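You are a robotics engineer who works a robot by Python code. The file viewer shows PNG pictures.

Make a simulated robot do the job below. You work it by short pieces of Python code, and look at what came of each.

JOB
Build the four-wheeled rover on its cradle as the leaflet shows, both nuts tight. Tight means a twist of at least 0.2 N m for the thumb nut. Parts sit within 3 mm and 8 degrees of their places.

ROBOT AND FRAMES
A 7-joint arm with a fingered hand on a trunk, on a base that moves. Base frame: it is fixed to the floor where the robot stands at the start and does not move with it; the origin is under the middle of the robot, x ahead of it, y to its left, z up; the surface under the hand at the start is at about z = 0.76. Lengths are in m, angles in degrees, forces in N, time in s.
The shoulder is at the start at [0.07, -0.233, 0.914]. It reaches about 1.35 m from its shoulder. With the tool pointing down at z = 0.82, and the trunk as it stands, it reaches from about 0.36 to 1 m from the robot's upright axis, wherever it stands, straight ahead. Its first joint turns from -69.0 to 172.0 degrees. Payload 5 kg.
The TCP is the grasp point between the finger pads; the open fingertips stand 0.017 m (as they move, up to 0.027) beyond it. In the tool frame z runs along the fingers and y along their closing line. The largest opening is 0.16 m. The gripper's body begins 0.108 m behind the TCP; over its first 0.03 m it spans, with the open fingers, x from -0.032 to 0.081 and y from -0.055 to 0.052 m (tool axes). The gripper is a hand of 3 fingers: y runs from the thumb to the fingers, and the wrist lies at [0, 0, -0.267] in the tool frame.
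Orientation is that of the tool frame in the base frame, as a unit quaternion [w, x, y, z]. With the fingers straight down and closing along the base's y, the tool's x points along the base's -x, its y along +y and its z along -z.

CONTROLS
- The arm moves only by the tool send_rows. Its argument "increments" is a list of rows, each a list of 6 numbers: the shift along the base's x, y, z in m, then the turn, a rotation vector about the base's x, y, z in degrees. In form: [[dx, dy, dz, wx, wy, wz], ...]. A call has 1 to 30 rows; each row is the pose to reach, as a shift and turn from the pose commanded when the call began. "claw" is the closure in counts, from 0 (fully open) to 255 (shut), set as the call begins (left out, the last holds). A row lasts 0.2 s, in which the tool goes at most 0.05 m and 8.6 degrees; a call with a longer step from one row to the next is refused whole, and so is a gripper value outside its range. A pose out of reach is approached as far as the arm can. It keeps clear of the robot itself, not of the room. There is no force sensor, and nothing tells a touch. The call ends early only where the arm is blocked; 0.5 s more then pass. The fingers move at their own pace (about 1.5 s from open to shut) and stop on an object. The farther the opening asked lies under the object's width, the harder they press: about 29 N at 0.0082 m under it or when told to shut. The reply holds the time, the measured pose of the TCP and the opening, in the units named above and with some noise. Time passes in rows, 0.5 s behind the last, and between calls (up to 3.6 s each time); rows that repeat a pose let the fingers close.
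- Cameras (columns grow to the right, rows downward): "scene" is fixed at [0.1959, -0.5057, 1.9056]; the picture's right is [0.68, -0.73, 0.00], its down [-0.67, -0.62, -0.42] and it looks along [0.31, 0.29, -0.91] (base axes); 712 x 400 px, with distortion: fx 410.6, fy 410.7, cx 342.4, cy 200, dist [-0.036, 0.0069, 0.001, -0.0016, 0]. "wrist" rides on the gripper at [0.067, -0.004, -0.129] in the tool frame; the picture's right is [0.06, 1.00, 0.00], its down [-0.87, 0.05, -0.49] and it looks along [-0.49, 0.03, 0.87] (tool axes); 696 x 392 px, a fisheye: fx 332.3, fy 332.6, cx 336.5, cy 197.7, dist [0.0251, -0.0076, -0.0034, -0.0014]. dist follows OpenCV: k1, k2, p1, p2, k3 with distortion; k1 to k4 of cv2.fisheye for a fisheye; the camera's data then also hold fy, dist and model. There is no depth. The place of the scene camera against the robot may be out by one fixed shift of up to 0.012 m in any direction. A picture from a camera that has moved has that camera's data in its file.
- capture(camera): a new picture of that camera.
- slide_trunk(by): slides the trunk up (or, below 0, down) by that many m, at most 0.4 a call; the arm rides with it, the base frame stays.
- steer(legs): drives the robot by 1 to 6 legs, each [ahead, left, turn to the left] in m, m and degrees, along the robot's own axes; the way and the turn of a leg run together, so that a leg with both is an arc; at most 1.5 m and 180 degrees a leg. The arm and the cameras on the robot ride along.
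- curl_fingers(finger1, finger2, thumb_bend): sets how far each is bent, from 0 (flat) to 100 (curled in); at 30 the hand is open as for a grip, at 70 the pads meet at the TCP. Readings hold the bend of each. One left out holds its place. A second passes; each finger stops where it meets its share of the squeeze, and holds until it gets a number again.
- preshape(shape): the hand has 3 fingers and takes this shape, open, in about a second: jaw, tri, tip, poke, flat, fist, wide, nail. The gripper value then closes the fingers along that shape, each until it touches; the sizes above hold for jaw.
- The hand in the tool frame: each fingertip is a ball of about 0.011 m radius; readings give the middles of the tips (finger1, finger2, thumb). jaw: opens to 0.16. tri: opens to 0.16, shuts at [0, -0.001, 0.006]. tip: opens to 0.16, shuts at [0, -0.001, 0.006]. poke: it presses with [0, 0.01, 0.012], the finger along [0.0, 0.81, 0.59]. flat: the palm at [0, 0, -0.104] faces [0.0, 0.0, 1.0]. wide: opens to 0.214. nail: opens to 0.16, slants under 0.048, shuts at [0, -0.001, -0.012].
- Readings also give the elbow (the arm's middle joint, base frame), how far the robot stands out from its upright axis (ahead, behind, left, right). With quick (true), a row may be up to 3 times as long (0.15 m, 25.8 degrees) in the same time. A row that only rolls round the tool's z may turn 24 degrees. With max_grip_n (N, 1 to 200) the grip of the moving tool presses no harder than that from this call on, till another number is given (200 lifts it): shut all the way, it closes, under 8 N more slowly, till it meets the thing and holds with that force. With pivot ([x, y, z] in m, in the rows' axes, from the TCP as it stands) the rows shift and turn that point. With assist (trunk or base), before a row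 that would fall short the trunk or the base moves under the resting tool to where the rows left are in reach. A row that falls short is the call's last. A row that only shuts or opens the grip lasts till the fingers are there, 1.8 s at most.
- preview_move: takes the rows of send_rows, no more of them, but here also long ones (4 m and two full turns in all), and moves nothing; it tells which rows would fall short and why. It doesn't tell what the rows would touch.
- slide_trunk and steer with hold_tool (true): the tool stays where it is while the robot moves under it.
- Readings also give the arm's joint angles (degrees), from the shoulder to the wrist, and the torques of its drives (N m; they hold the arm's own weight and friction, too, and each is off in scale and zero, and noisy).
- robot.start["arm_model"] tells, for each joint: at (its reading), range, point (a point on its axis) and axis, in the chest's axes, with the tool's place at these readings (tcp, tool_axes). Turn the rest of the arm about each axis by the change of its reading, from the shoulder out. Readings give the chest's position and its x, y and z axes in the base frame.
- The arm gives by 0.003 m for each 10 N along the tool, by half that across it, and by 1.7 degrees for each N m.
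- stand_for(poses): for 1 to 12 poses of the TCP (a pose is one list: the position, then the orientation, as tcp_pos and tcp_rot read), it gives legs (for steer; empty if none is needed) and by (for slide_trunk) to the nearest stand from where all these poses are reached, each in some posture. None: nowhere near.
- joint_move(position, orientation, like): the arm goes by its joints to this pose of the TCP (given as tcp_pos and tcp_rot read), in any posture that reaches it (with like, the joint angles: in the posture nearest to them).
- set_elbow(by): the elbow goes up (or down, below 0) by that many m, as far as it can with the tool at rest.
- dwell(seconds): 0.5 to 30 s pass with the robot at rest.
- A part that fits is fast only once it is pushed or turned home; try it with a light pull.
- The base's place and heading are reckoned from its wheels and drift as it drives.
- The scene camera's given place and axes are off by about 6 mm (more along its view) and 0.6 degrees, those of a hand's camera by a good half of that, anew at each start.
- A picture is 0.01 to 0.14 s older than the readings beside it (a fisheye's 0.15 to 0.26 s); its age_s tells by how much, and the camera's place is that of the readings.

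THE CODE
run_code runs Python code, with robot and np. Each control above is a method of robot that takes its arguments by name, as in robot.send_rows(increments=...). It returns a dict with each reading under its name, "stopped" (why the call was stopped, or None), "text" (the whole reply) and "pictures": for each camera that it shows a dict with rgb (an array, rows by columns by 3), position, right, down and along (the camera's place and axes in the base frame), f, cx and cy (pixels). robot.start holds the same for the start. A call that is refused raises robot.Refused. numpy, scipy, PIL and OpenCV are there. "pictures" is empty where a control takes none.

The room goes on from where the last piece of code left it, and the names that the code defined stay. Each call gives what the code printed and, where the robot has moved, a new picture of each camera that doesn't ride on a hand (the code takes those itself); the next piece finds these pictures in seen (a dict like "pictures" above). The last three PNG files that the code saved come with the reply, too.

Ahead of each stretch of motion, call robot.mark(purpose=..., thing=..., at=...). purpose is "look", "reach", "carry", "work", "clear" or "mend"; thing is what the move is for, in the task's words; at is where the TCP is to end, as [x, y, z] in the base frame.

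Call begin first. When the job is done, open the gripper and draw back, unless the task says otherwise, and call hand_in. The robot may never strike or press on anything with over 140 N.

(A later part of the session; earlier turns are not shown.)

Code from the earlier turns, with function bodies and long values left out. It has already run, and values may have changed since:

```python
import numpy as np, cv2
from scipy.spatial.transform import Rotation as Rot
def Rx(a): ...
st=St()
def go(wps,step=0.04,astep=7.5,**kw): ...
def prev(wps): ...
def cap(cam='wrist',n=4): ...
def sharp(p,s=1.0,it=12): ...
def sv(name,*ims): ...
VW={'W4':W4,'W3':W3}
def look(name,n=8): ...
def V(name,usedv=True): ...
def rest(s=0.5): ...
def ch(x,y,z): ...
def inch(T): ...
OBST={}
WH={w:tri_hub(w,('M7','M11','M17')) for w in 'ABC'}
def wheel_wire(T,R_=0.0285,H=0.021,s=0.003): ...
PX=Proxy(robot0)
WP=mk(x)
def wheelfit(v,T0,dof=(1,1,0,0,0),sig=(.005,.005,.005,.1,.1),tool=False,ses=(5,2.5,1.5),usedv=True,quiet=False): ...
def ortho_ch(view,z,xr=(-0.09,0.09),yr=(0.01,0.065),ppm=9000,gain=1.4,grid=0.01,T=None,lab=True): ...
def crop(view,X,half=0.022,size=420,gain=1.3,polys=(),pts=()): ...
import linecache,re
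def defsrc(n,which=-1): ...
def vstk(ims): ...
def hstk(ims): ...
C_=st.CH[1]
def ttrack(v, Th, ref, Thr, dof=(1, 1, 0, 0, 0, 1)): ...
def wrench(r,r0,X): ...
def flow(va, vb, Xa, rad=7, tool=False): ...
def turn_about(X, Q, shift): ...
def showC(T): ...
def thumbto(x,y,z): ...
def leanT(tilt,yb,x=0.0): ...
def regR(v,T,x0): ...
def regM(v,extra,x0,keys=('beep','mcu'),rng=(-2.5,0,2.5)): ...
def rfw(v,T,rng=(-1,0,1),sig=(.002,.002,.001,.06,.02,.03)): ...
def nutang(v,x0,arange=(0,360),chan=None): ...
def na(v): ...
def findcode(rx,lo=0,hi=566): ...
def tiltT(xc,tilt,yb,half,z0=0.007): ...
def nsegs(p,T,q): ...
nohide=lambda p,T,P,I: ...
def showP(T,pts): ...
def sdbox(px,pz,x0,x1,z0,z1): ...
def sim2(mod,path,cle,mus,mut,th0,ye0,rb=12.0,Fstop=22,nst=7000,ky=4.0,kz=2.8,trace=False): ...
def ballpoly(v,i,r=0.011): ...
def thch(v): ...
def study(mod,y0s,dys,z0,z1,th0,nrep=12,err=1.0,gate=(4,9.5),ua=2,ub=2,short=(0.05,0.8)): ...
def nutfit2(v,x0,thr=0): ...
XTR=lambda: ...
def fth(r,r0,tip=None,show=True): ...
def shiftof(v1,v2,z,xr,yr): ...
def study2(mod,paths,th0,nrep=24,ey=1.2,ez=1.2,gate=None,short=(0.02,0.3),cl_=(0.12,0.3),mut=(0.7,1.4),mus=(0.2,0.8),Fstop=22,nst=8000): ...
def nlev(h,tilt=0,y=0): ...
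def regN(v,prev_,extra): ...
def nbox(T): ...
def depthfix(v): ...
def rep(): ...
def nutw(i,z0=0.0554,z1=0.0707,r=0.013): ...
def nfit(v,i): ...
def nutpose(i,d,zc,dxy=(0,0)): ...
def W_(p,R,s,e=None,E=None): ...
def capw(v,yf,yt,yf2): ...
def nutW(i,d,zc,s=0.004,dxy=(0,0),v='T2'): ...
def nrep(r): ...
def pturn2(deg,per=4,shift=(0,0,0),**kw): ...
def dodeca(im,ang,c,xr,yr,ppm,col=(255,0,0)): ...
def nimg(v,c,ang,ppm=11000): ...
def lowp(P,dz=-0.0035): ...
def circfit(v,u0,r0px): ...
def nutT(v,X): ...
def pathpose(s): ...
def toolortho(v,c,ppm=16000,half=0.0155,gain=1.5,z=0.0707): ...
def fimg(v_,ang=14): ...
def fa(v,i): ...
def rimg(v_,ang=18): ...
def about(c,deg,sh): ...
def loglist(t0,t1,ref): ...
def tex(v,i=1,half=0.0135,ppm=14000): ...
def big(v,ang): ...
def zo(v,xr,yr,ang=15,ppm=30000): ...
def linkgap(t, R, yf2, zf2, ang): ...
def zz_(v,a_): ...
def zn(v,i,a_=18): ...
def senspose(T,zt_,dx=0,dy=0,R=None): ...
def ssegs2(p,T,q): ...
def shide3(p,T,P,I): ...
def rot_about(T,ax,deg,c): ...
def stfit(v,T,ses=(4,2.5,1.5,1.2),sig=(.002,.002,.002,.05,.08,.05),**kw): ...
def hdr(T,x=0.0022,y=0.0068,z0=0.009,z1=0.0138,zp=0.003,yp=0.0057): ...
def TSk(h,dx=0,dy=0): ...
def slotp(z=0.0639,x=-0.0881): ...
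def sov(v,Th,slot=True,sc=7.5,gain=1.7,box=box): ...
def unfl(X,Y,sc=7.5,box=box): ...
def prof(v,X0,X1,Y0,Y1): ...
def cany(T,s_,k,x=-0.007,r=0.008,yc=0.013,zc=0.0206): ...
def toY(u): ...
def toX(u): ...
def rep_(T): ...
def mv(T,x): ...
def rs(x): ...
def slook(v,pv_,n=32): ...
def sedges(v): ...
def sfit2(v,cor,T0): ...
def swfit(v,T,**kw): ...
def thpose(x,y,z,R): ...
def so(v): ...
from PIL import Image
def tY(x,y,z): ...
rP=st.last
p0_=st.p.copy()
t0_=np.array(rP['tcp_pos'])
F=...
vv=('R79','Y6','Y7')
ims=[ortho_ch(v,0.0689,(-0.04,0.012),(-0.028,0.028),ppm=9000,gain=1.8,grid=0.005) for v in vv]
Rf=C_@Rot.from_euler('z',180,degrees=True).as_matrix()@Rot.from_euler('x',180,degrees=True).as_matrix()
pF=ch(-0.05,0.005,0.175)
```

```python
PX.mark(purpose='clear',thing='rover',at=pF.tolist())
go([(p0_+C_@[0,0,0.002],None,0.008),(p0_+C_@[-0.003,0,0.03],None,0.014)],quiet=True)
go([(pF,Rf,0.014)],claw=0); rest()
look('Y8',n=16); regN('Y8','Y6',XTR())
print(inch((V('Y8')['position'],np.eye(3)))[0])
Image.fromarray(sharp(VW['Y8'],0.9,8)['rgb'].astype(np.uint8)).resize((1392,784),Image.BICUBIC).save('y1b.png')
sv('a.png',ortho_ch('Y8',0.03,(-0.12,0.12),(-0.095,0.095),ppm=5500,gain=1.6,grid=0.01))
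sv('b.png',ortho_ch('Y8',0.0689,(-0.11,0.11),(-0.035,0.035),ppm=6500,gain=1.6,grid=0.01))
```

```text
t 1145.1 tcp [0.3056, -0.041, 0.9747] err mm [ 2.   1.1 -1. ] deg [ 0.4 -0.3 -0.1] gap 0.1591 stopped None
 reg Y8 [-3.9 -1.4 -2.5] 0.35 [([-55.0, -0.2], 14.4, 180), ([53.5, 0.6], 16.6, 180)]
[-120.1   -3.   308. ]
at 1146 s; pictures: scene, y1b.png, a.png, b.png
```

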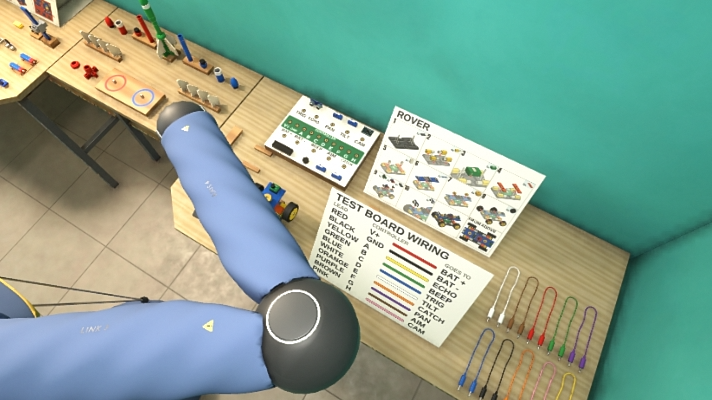

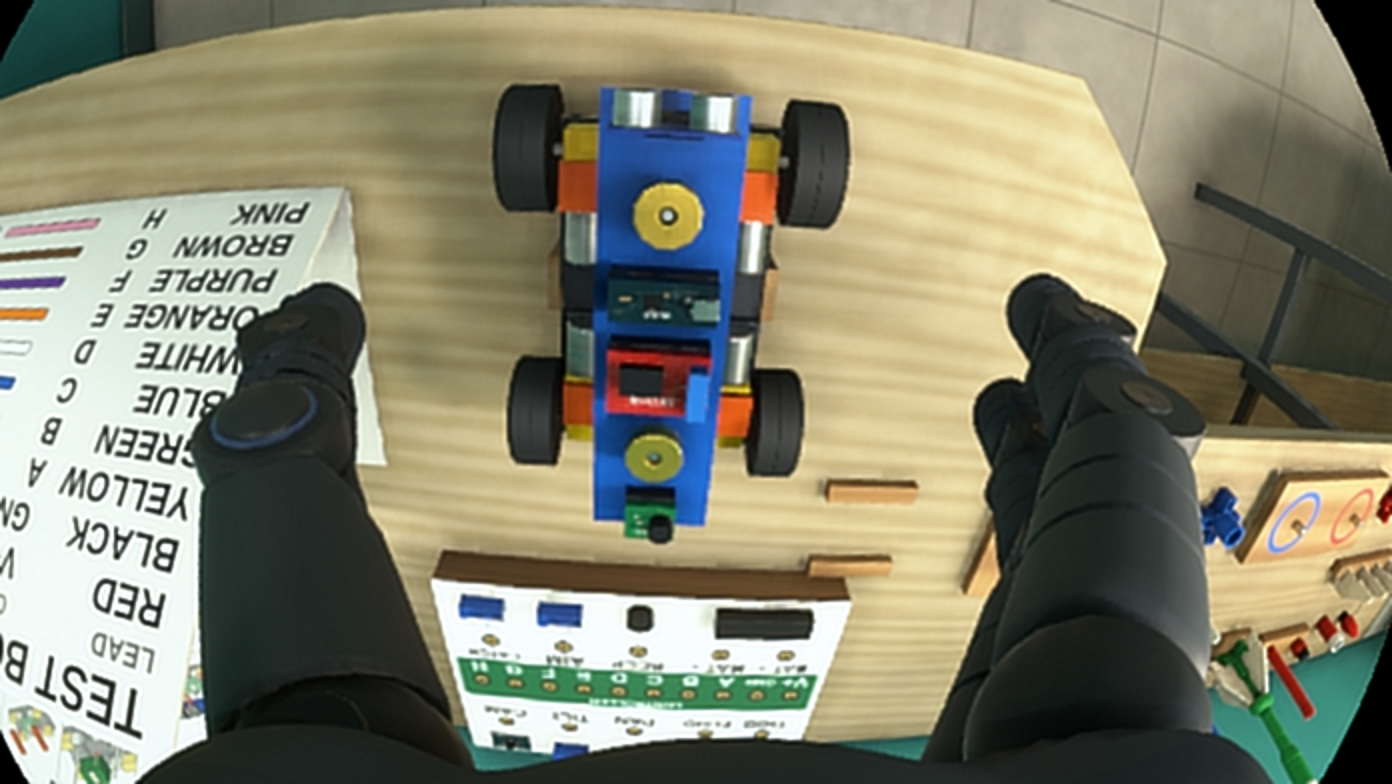

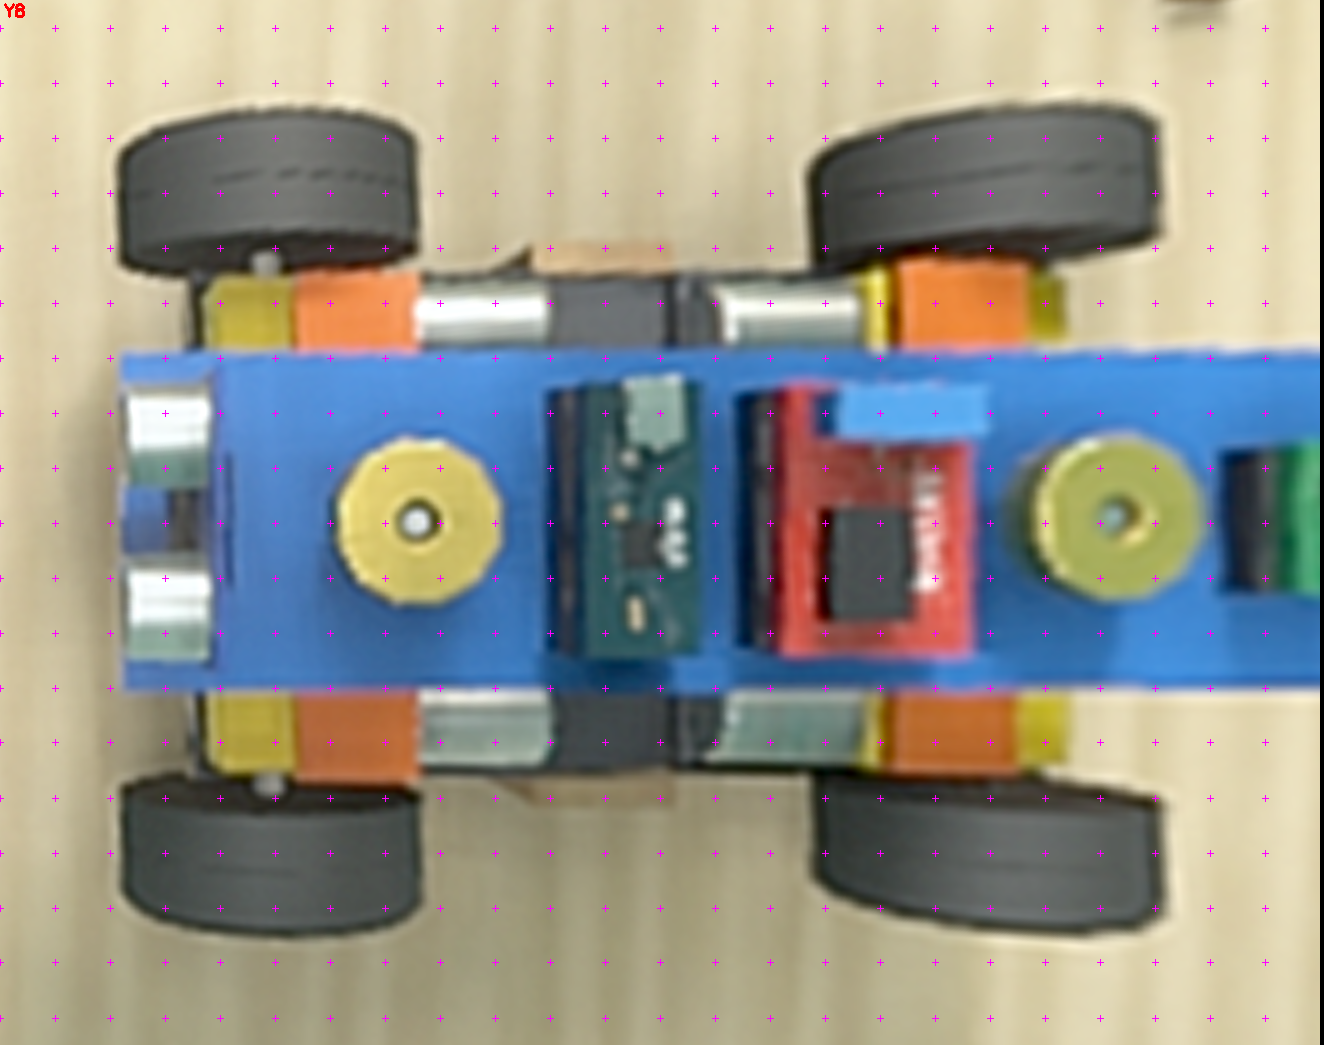

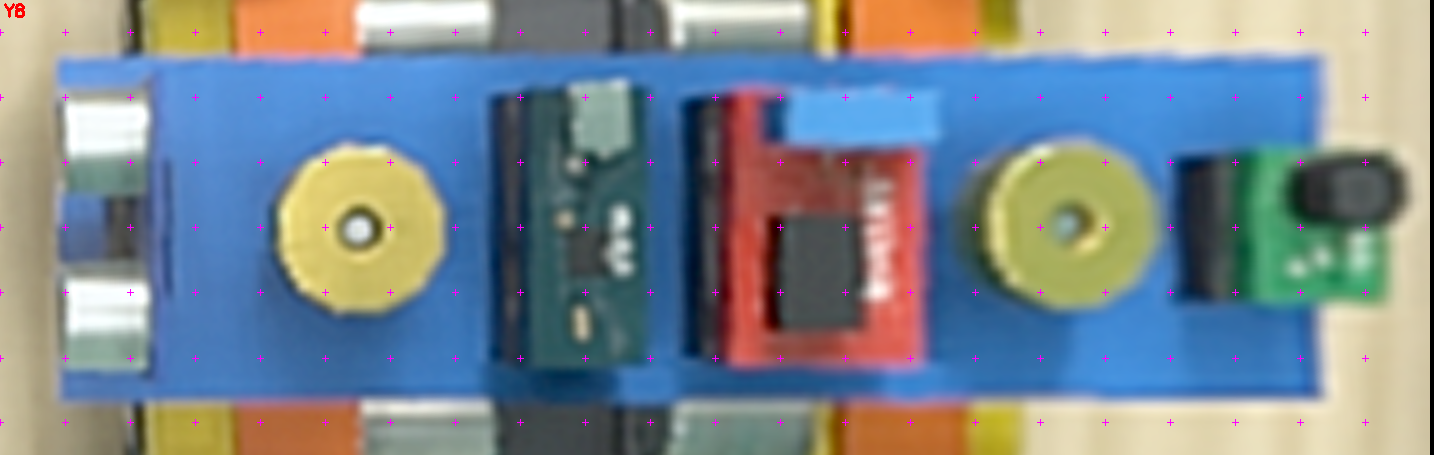

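```python
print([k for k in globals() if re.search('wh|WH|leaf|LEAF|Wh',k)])
print(len(VW)); ks=list(VW.keys()); print(ks[:400])
import os; print([f for f in os.listdir('.') if f.endswith('.png')][:80])
```

```text
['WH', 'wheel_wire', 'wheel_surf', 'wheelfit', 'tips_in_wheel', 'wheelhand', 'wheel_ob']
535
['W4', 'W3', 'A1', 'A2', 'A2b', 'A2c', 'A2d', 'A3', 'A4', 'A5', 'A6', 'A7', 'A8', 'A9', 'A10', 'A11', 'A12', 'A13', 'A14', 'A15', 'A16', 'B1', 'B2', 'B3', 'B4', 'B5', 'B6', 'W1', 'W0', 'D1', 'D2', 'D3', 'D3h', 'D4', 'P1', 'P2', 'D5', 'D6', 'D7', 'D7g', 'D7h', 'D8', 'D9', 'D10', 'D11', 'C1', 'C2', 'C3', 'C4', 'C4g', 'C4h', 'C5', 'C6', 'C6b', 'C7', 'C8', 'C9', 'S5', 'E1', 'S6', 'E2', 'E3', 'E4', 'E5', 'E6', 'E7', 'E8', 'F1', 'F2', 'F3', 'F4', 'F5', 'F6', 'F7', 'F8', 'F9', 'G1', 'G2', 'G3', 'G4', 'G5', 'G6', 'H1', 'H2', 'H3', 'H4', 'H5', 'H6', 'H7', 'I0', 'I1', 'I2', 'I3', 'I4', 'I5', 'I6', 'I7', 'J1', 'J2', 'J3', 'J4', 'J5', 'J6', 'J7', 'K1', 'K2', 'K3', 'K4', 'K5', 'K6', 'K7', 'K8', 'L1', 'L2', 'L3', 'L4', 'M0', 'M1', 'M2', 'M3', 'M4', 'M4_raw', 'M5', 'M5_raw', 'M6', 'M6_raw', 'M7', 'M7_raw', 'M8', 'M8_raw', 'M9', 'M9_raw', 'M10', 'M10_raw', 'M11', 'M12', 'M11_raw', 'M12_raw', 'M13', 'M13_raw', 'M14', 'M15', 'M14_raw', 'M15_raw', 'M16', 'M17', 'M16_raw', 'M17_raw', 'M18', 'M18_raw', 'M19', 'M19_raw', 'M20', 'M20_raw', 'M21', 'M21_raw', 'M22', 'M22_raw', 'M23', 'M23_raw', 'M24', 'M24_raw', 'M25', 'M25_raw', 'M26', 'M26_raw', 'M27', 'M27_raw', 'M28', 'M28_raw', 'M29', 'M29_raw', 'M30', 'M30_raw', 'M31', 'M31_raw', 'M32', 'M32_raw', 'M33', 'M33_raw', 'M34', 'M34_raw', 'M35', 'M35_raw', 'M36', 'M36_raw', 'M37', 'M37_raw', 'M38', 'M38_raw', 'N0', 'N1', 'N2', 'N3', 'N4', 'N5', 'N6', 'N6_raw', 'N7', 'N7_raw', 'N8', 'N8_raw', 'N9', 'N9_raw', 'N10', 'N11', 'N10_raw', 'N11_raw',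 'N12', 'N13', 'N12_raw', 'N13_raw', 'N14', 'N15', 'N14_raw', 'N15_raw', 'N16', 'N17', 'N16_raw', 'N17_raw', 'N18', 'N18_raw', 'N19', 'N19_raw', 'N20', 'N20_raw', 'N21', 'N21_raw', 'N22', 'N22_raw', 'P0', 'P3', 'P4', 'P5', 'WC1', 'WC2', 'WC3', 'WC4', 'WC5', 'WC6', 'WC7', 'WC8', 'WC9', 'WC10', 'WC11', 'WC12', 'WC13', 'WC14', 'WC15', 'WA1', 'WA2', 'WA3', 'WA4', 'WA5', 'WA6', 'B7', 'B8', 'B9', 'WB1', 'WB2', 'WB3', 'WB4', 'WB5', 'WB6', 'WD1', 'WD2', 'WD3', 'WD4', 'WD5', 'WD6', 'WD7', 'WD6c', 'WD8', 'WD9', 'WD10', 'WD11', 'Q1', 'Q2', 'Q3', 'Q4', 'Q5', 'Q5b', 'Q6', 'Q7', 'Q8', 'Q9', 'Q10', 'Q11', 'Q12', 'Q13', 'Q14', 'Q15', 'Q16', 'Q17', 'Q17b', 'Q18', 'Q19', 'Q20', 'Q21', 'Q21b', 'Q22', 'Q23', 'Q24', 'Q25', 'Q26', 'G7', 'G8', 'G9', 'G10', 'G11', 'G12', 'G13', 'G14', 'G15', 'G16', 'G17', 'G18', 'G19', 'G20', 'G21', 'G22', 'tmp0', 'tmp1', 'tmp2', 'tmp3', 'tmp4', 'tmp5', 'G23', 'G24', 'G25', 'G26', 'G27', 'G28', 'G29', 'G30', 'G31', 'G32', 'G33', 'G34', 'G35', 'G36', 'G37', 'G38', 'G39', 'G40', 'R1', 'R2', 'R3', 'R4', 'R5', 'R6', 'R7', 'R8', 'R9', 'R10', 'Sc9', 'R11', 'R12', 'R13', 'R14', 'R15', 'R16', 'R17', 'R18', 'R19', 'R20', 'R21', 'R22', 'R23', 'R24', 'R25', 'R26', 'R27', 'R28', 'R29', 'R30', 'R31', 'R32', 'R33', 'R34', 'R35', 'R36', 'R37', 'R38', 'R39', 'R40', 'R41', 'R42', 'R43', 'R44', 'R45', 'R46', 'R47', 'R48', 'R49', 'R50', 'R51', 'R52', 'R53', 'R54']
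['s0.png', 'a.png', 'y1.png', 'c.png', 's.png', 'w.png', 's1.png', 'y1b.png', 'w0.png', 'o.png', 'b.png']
at 1146 s; pictures: none, as the robot has not moved
```

```python
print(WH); 
for n in ['wheel_wire','wheelfit','wheel_ob','overlay','crop']: print(defsrc(n))
for k in OBST:
    try:
        P=(np.array(OBST[k])-st.CH[0])@C_*1000; print(k,np.round(P.min(0),1),np.round(P.max(0),1))
    except Exception as e: print(k,type(OBST[k]))
```

```text
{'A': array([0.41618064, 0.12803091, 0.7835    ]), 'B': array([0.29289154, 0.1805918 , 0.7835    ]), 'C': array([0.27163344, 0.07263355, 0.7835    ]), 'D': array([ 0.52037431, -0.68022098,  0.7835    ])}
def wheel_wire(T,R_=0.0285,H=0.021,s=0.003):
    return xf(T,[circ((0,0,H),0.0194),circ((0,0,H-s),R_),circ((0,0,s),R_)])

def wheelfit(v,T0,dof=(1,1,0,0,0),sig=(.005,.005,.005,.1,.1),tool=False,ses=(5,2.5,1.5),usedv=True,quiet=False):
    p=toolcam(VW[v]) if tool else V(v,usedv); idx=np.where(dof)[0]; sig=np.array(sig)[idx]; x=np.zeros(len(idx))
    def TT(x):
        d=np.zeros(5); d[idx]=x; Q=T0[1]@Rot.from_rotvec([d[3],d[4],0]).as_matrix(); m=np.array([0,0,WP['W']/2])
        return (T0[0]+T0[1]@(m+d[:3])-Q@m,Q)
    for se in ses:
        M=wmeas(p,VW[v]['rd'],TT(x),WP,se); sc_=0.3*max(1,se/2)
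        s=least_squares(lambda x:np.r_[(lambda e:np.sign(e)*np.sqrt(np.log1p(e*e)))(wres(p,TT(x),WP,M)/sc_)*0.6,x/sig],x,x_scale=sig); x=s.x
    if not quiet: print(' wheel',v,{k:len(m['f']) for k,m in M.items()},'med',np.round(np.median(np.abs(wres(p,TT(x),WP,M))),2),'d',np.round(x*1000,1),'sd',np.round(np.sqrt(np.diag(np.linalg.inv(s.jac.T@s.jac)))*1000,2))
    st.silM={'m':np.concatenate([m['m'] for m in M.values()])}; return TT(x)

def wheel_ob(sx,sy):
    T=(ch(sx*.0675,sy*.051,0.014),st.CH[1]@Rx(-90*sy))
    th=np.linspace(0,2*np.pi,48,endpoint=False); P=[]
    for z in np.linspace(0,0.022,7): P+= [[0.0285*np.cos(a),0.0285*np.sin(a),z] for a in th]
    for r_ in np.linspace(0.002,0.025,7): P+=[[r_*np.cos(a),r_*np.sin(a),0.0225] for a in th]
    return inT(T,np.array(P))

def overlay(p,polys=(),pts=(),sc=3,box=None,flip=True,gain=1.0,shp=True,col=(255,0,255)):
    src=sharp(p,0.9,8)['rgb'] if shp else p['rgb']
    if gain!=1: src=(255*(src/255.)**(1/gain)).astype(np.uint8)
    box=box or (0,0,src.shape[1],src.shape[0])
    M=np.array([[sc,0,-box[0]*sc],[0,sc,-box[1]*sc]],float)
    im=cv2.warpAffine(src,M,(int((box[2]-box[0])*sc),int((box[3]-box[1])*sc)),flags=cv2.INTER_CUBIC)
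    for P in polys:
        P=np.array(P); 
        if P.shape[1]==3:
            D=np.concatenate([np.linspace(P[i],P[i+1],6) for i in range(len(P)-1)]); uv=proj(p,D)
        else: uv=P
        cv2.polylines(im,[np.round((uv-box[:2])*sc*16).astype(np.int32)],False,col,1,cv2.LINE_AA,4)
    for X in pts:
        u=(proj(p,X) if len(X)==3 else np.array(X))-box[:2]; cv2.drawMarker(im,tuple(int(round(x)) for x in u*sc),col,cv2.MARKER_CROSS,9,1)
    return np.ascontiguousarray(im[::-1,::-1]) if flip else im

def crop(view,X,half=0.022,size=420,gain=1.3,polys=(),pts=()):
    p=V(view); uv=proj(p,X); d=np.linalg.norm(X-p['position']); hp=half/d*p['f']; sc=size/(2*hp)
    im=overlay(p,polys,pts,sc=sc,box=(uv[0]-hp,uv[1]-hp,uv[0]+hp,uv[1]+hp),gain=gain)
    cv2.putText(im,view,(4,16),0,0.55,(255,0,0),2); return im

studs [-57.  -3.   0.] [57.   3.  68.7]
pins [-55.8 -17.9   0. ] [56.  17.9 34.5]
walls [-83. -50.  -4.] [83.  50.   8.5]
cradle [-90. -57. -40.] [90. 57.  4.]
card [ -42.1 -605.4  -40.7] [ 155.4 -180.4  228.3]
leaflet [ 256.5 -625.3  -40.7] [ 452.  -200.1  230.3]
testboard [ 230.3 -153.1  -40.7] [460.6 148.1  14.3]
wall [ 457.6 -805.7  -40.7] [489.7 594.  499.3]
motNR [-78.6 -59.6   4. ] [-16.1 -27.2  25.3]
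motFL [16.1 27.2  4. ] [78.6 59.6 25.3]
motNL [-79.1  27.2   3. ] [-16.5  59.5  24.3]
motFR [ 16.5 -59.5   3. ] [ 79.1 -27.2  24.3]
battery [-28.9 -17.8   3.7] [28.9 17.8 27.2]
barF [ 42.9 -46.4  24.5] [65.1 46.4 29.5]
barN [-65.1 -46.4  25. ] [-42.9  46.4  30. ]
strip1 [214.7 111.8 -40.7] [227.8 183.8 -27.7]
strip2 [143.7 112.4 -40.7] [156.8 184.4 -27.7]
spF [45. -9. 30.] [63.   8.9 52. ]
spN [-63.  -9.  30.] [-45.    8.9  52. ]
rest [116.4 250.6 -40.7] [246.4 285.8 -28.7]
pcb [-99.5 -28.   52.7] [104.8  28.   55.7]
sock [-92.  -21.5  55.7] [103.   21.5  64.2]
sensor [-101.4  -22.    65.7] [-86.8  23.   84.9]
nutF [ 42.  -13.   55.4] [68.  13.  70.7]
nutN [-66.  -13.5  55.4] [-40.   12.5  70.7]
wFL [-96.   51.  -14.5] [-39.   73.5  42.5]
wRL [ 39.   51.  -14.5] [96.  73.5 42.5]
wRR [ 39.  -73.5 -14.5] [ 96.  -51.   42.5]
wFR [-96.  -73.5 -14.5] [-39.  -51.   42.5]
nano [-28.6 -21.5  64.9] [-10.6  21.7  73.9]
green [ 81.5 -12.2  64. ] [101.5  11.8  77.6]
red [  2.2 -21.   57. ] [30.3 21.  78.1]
at 1146 s; pictures: none, as the robot has not moved
```

```python
ims=[]
for sx,sy in((-1,1),(1,1),(-1,-1),(1,-1)):
    T=(ch(sx*.0675,sy*.051,0.014),st.CH[1]@Rx(-90*sy))
    try:
        Tf=wheelfit('Y8',T,dof=(1,1,1,0,0),sig=(.002,.001,.005,.1,.1)); print(sx,sy,inch(Tf)[0])
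    except Exception as e: print(e); Tf=T
    ims.append(crop('Y8',ch(sx*.0675,sy*.058,0.02),0.04,520,gain=2.0,polys=wheel_wire(T)))
sv('a.png',vstk([hstk(ims[:2]),hstk(ims[2:])]))
print(WP)
```

```text
wheel Y8 {'t': 95, 'g': 31} med 0.21 d [-1.4  0.5  0.2] sd [0.15 0.64 0.17]
-1 1 [-68.9  51.2  13.5]
 wheel Y8 {'t': 88, 'g': 35} med 0.23 d [0.3 0.3 1.2] sd [0.49 0.71 0.2 ]
1 1 [67.8 52.2 13.7]
 wheel Y8 {'t': 94, 'g': 13} med 0.17 d [-0.9 -0.5  0.5] sd [0.14 0.64 0.16]
-1 -1 [-68.4 -51.5  13.5]
 wheel Y8 {'t': 99, 'g': 14} med 0.2 d [ 0.8 -0.2  0. ] sd [0.47 0.7  0.17]
1 -1 [ 68.3 -51.   13.8]
{'R': 0.0285, 'W': np.float64(0.02111111321884162), 's': np.float64(0.0004277560594094237), 'rh': np.float64(0.0197503277095514), 'zh0': np.float64(0.02180675936710978), 'zh1': np.float64(0.02234753269944657), 'zg': np.float64(0.009442458670988519)}
at 1146 s; pictures: a.png
```

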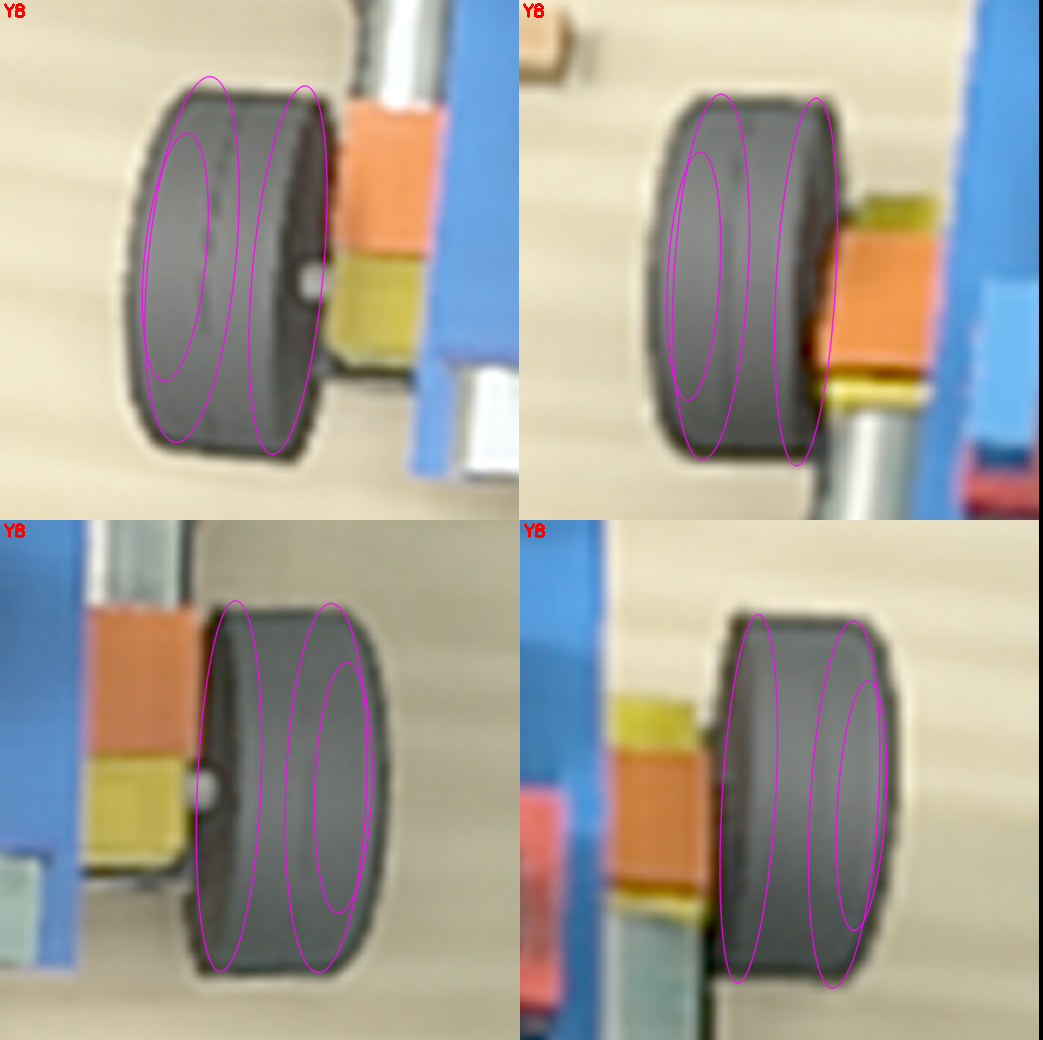

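```python
S=cap('scene',24)
im=sharp(S,0.9,8)['rgb'].astype(np.uint8)
src=np.float32([[396,106],[546,175],[490,257],[362,199]]); dst=np.float32([[0,0],[1400,0],[1400,980],[0,980]])
sv('a.png',cv2.warpPerspective(im,cv2.getPerspectiveTransform(src,dst),(1400,980),flags=cv2.INTER_CUBIC))
r=prev([(ch(-0.11,0.07,0.25),Rf)])
print(findcode(r"leaflet",0,120))
```

```text
every row is in reach
fingertips at the last pose, as now bent (base frame): [[0.2, 0.09, 1.044], [0.229, 0.096, 1.044], [0.255, -0.085, 1.045]]
[4, 39, 43, 58, 68, 91]
at 1146 s; pictures: scene, a.png
```

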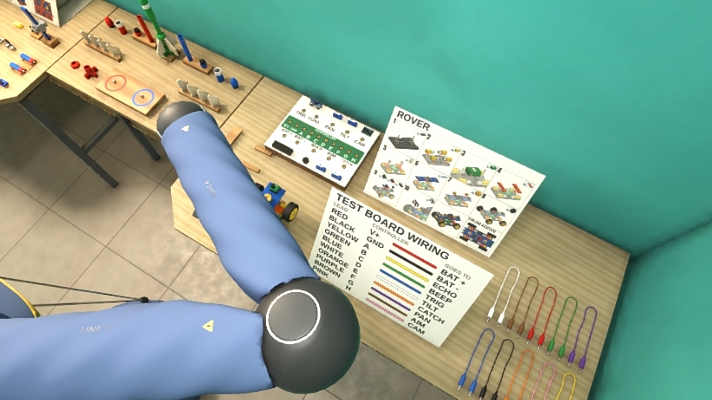

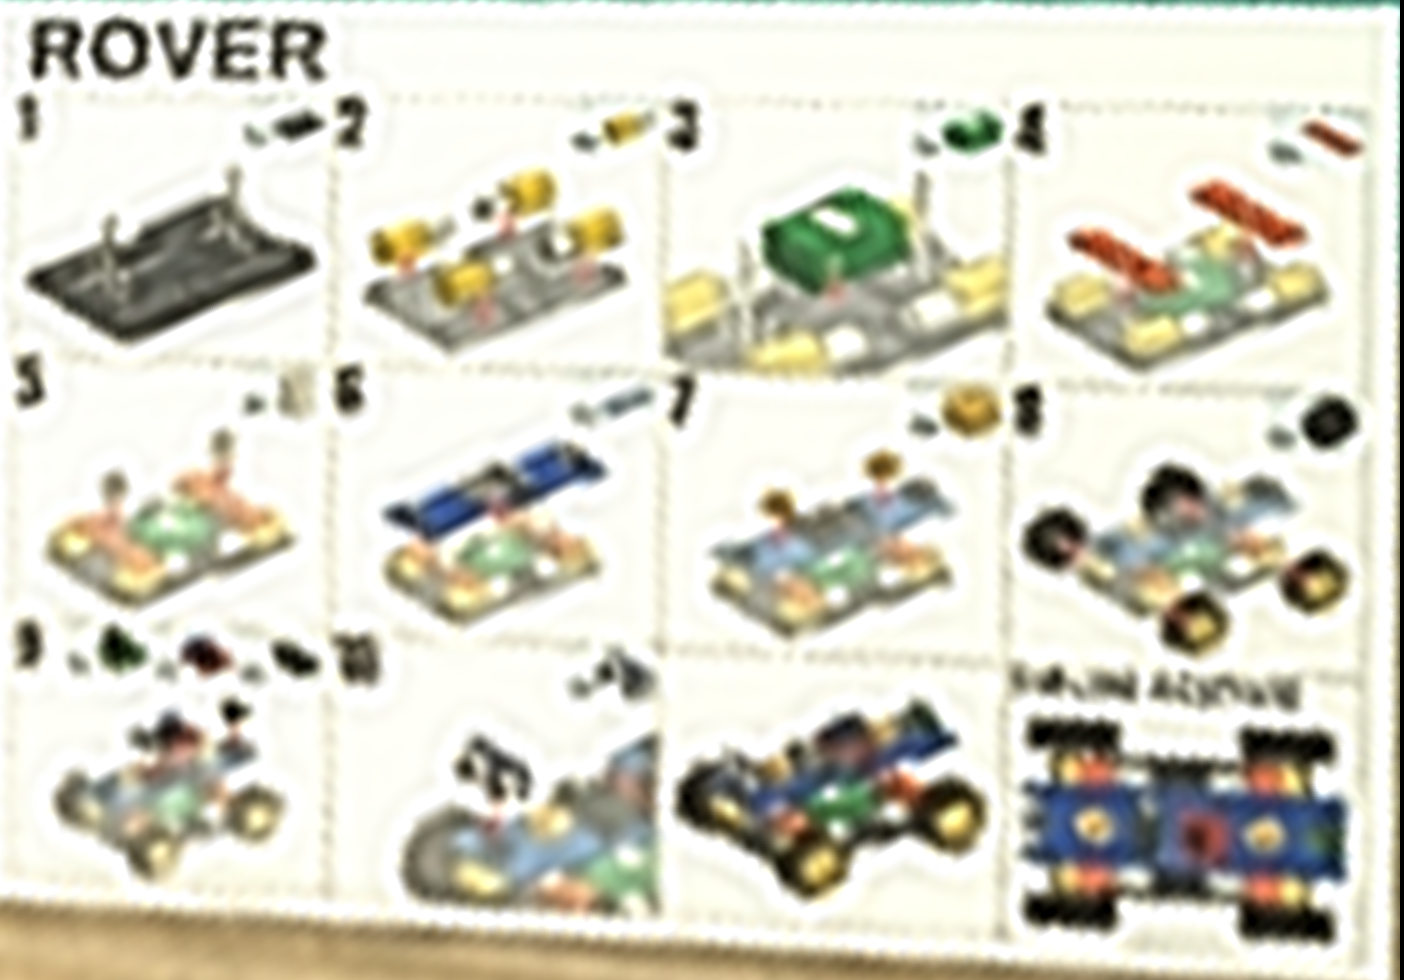

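```python
pE=ch(-0.11,0.07,0.25)
PX.mark(purpose='clear',thing='finished rover',at=pE.tolist())
go([(pE,Rf,0.025)]); 
look('Y9',n=16); regN('Y9','Y8',XTR())
Image.fromarray(sharp(VW['Y9'],0.9,8)['rgb'].astype(np.uint8)[::-1,::-1]).resize((1392,784),Image.BICUBIC).save('y1b.png')
sv('a.png',crop('Y9',ch(0,0,0.05),0.115,1000,gain=1.7))
S=cap('scene',12); S0=robot.start['pictures']['scene']['rgb']
sv('b.png',vstk([cv2.resize(np.array(S0).astype(np.uint8),(1068,600),interpolation=cv2.INTER_CUBIC),cv2.resize(S['rgb'].astype(np.uint8),(1068,600),interpolation=cv2.INTER_CUBIC)]))
```

```text
t 1147.0 tcp [0.2315, 0.0089, 1.0483] err mm [ 0.6  0.6 -2.4] deg [ 0.  -0.1 -0.2] gap 0.1597 stopped None
 reg Y9 [-3.3 -1.9 -5.5] 0.29 [([-54.9, -0.1], 14.7, 180), ([53.4, 0.5], 17.0, 180)]
at 1147 s; pictures: scene, y1b.png, a.png, b.png
```

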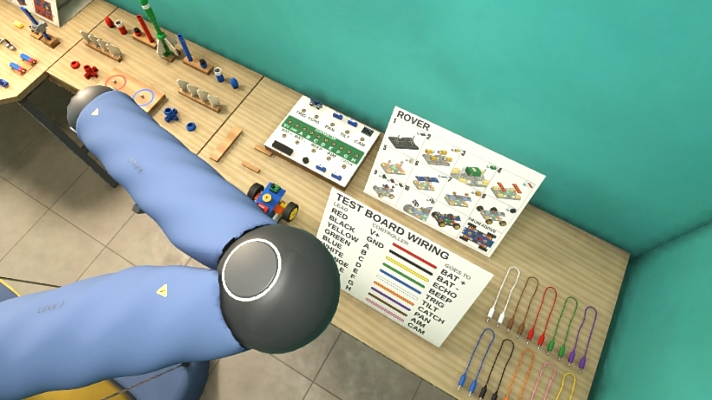

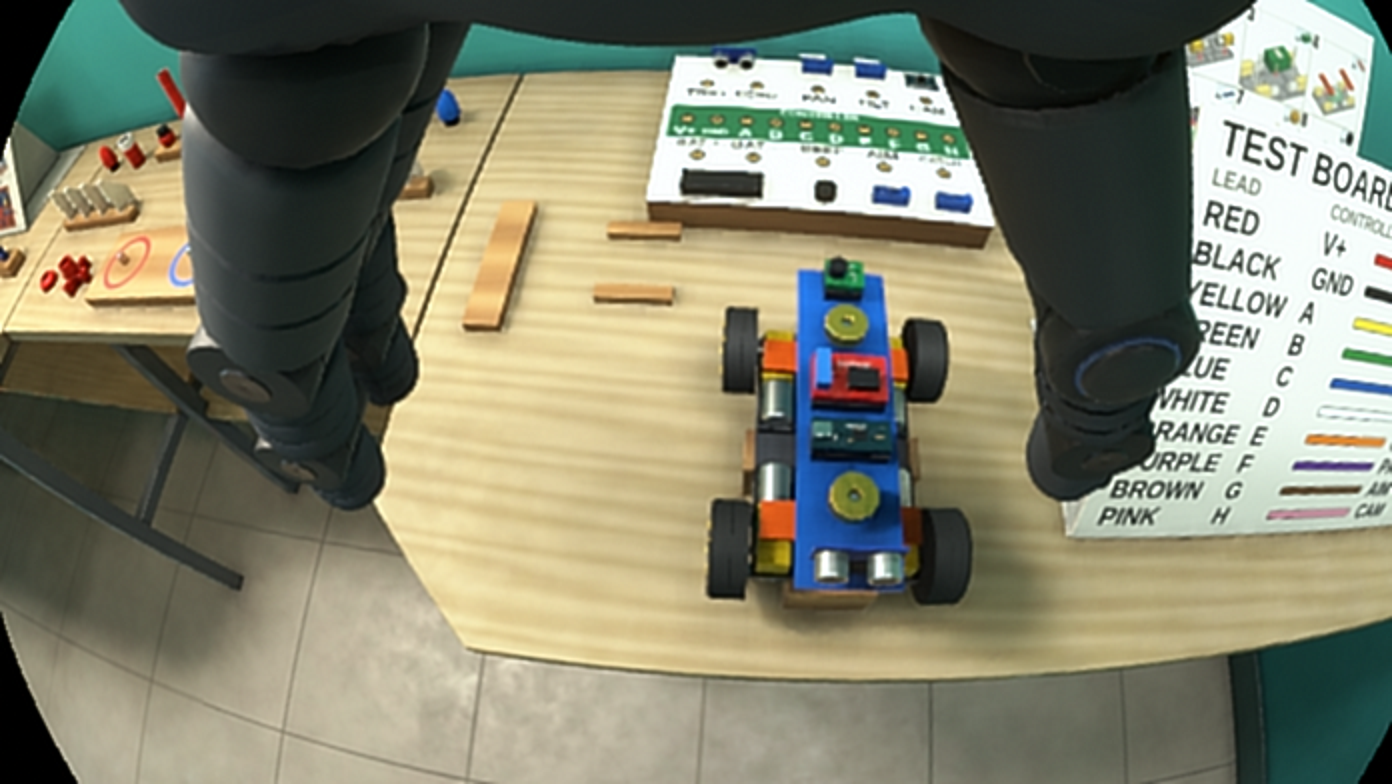

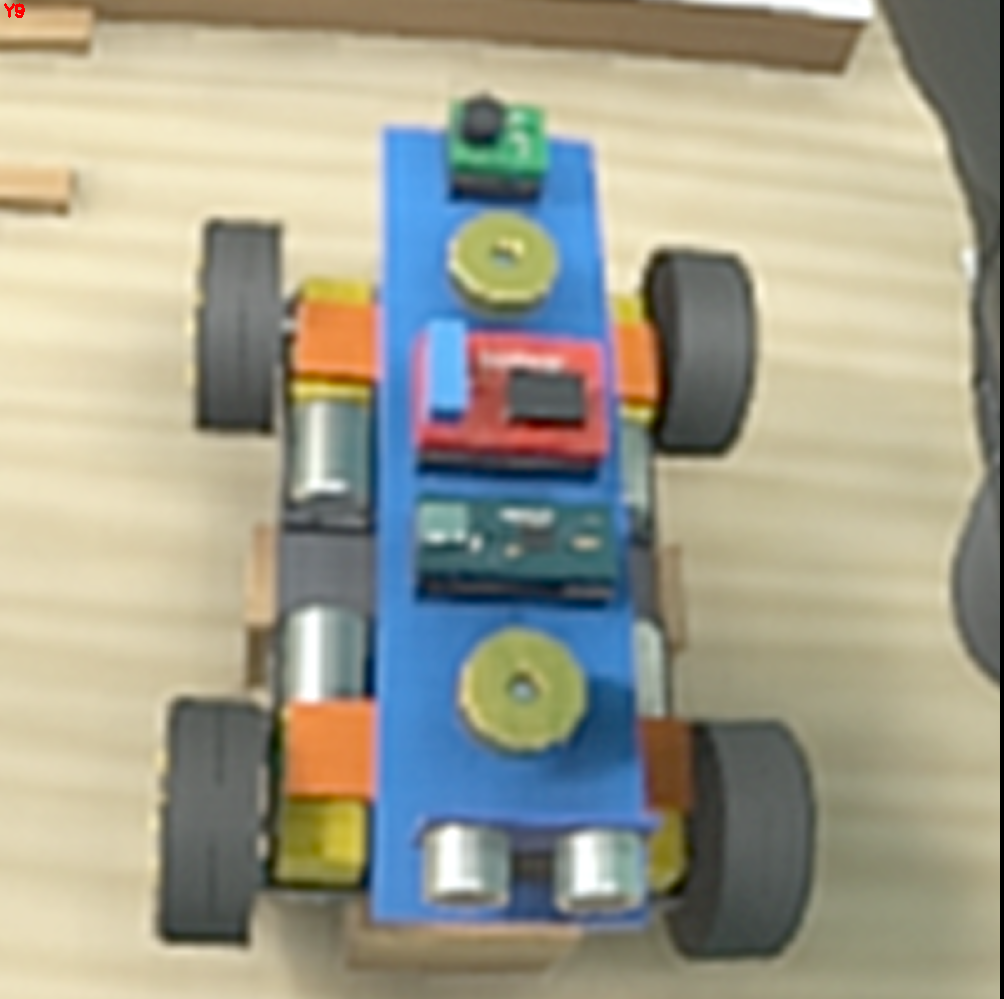

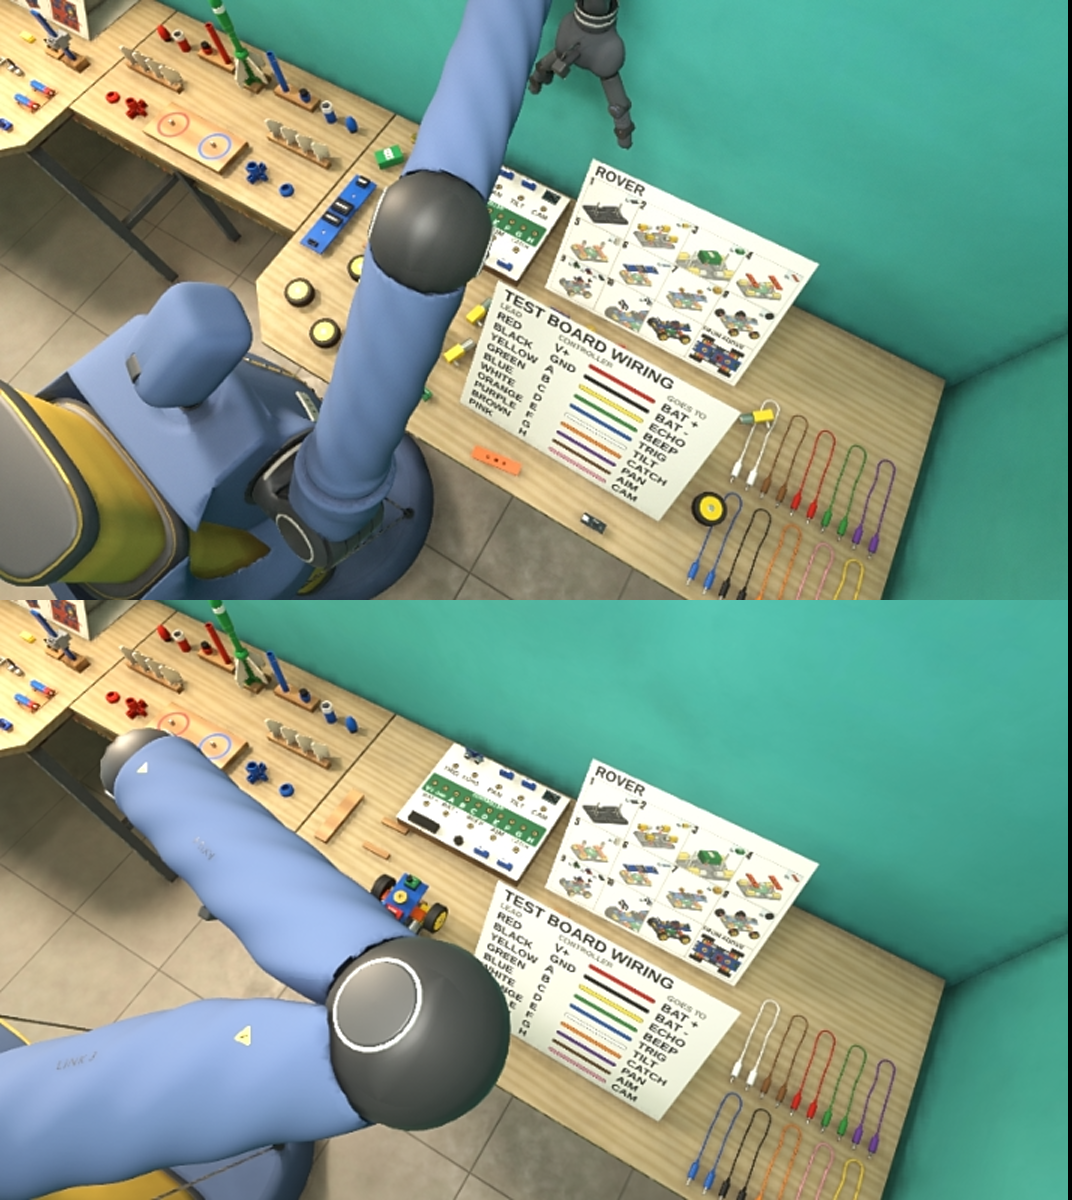

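Request:
hand_in()

```text
Handed in.
```

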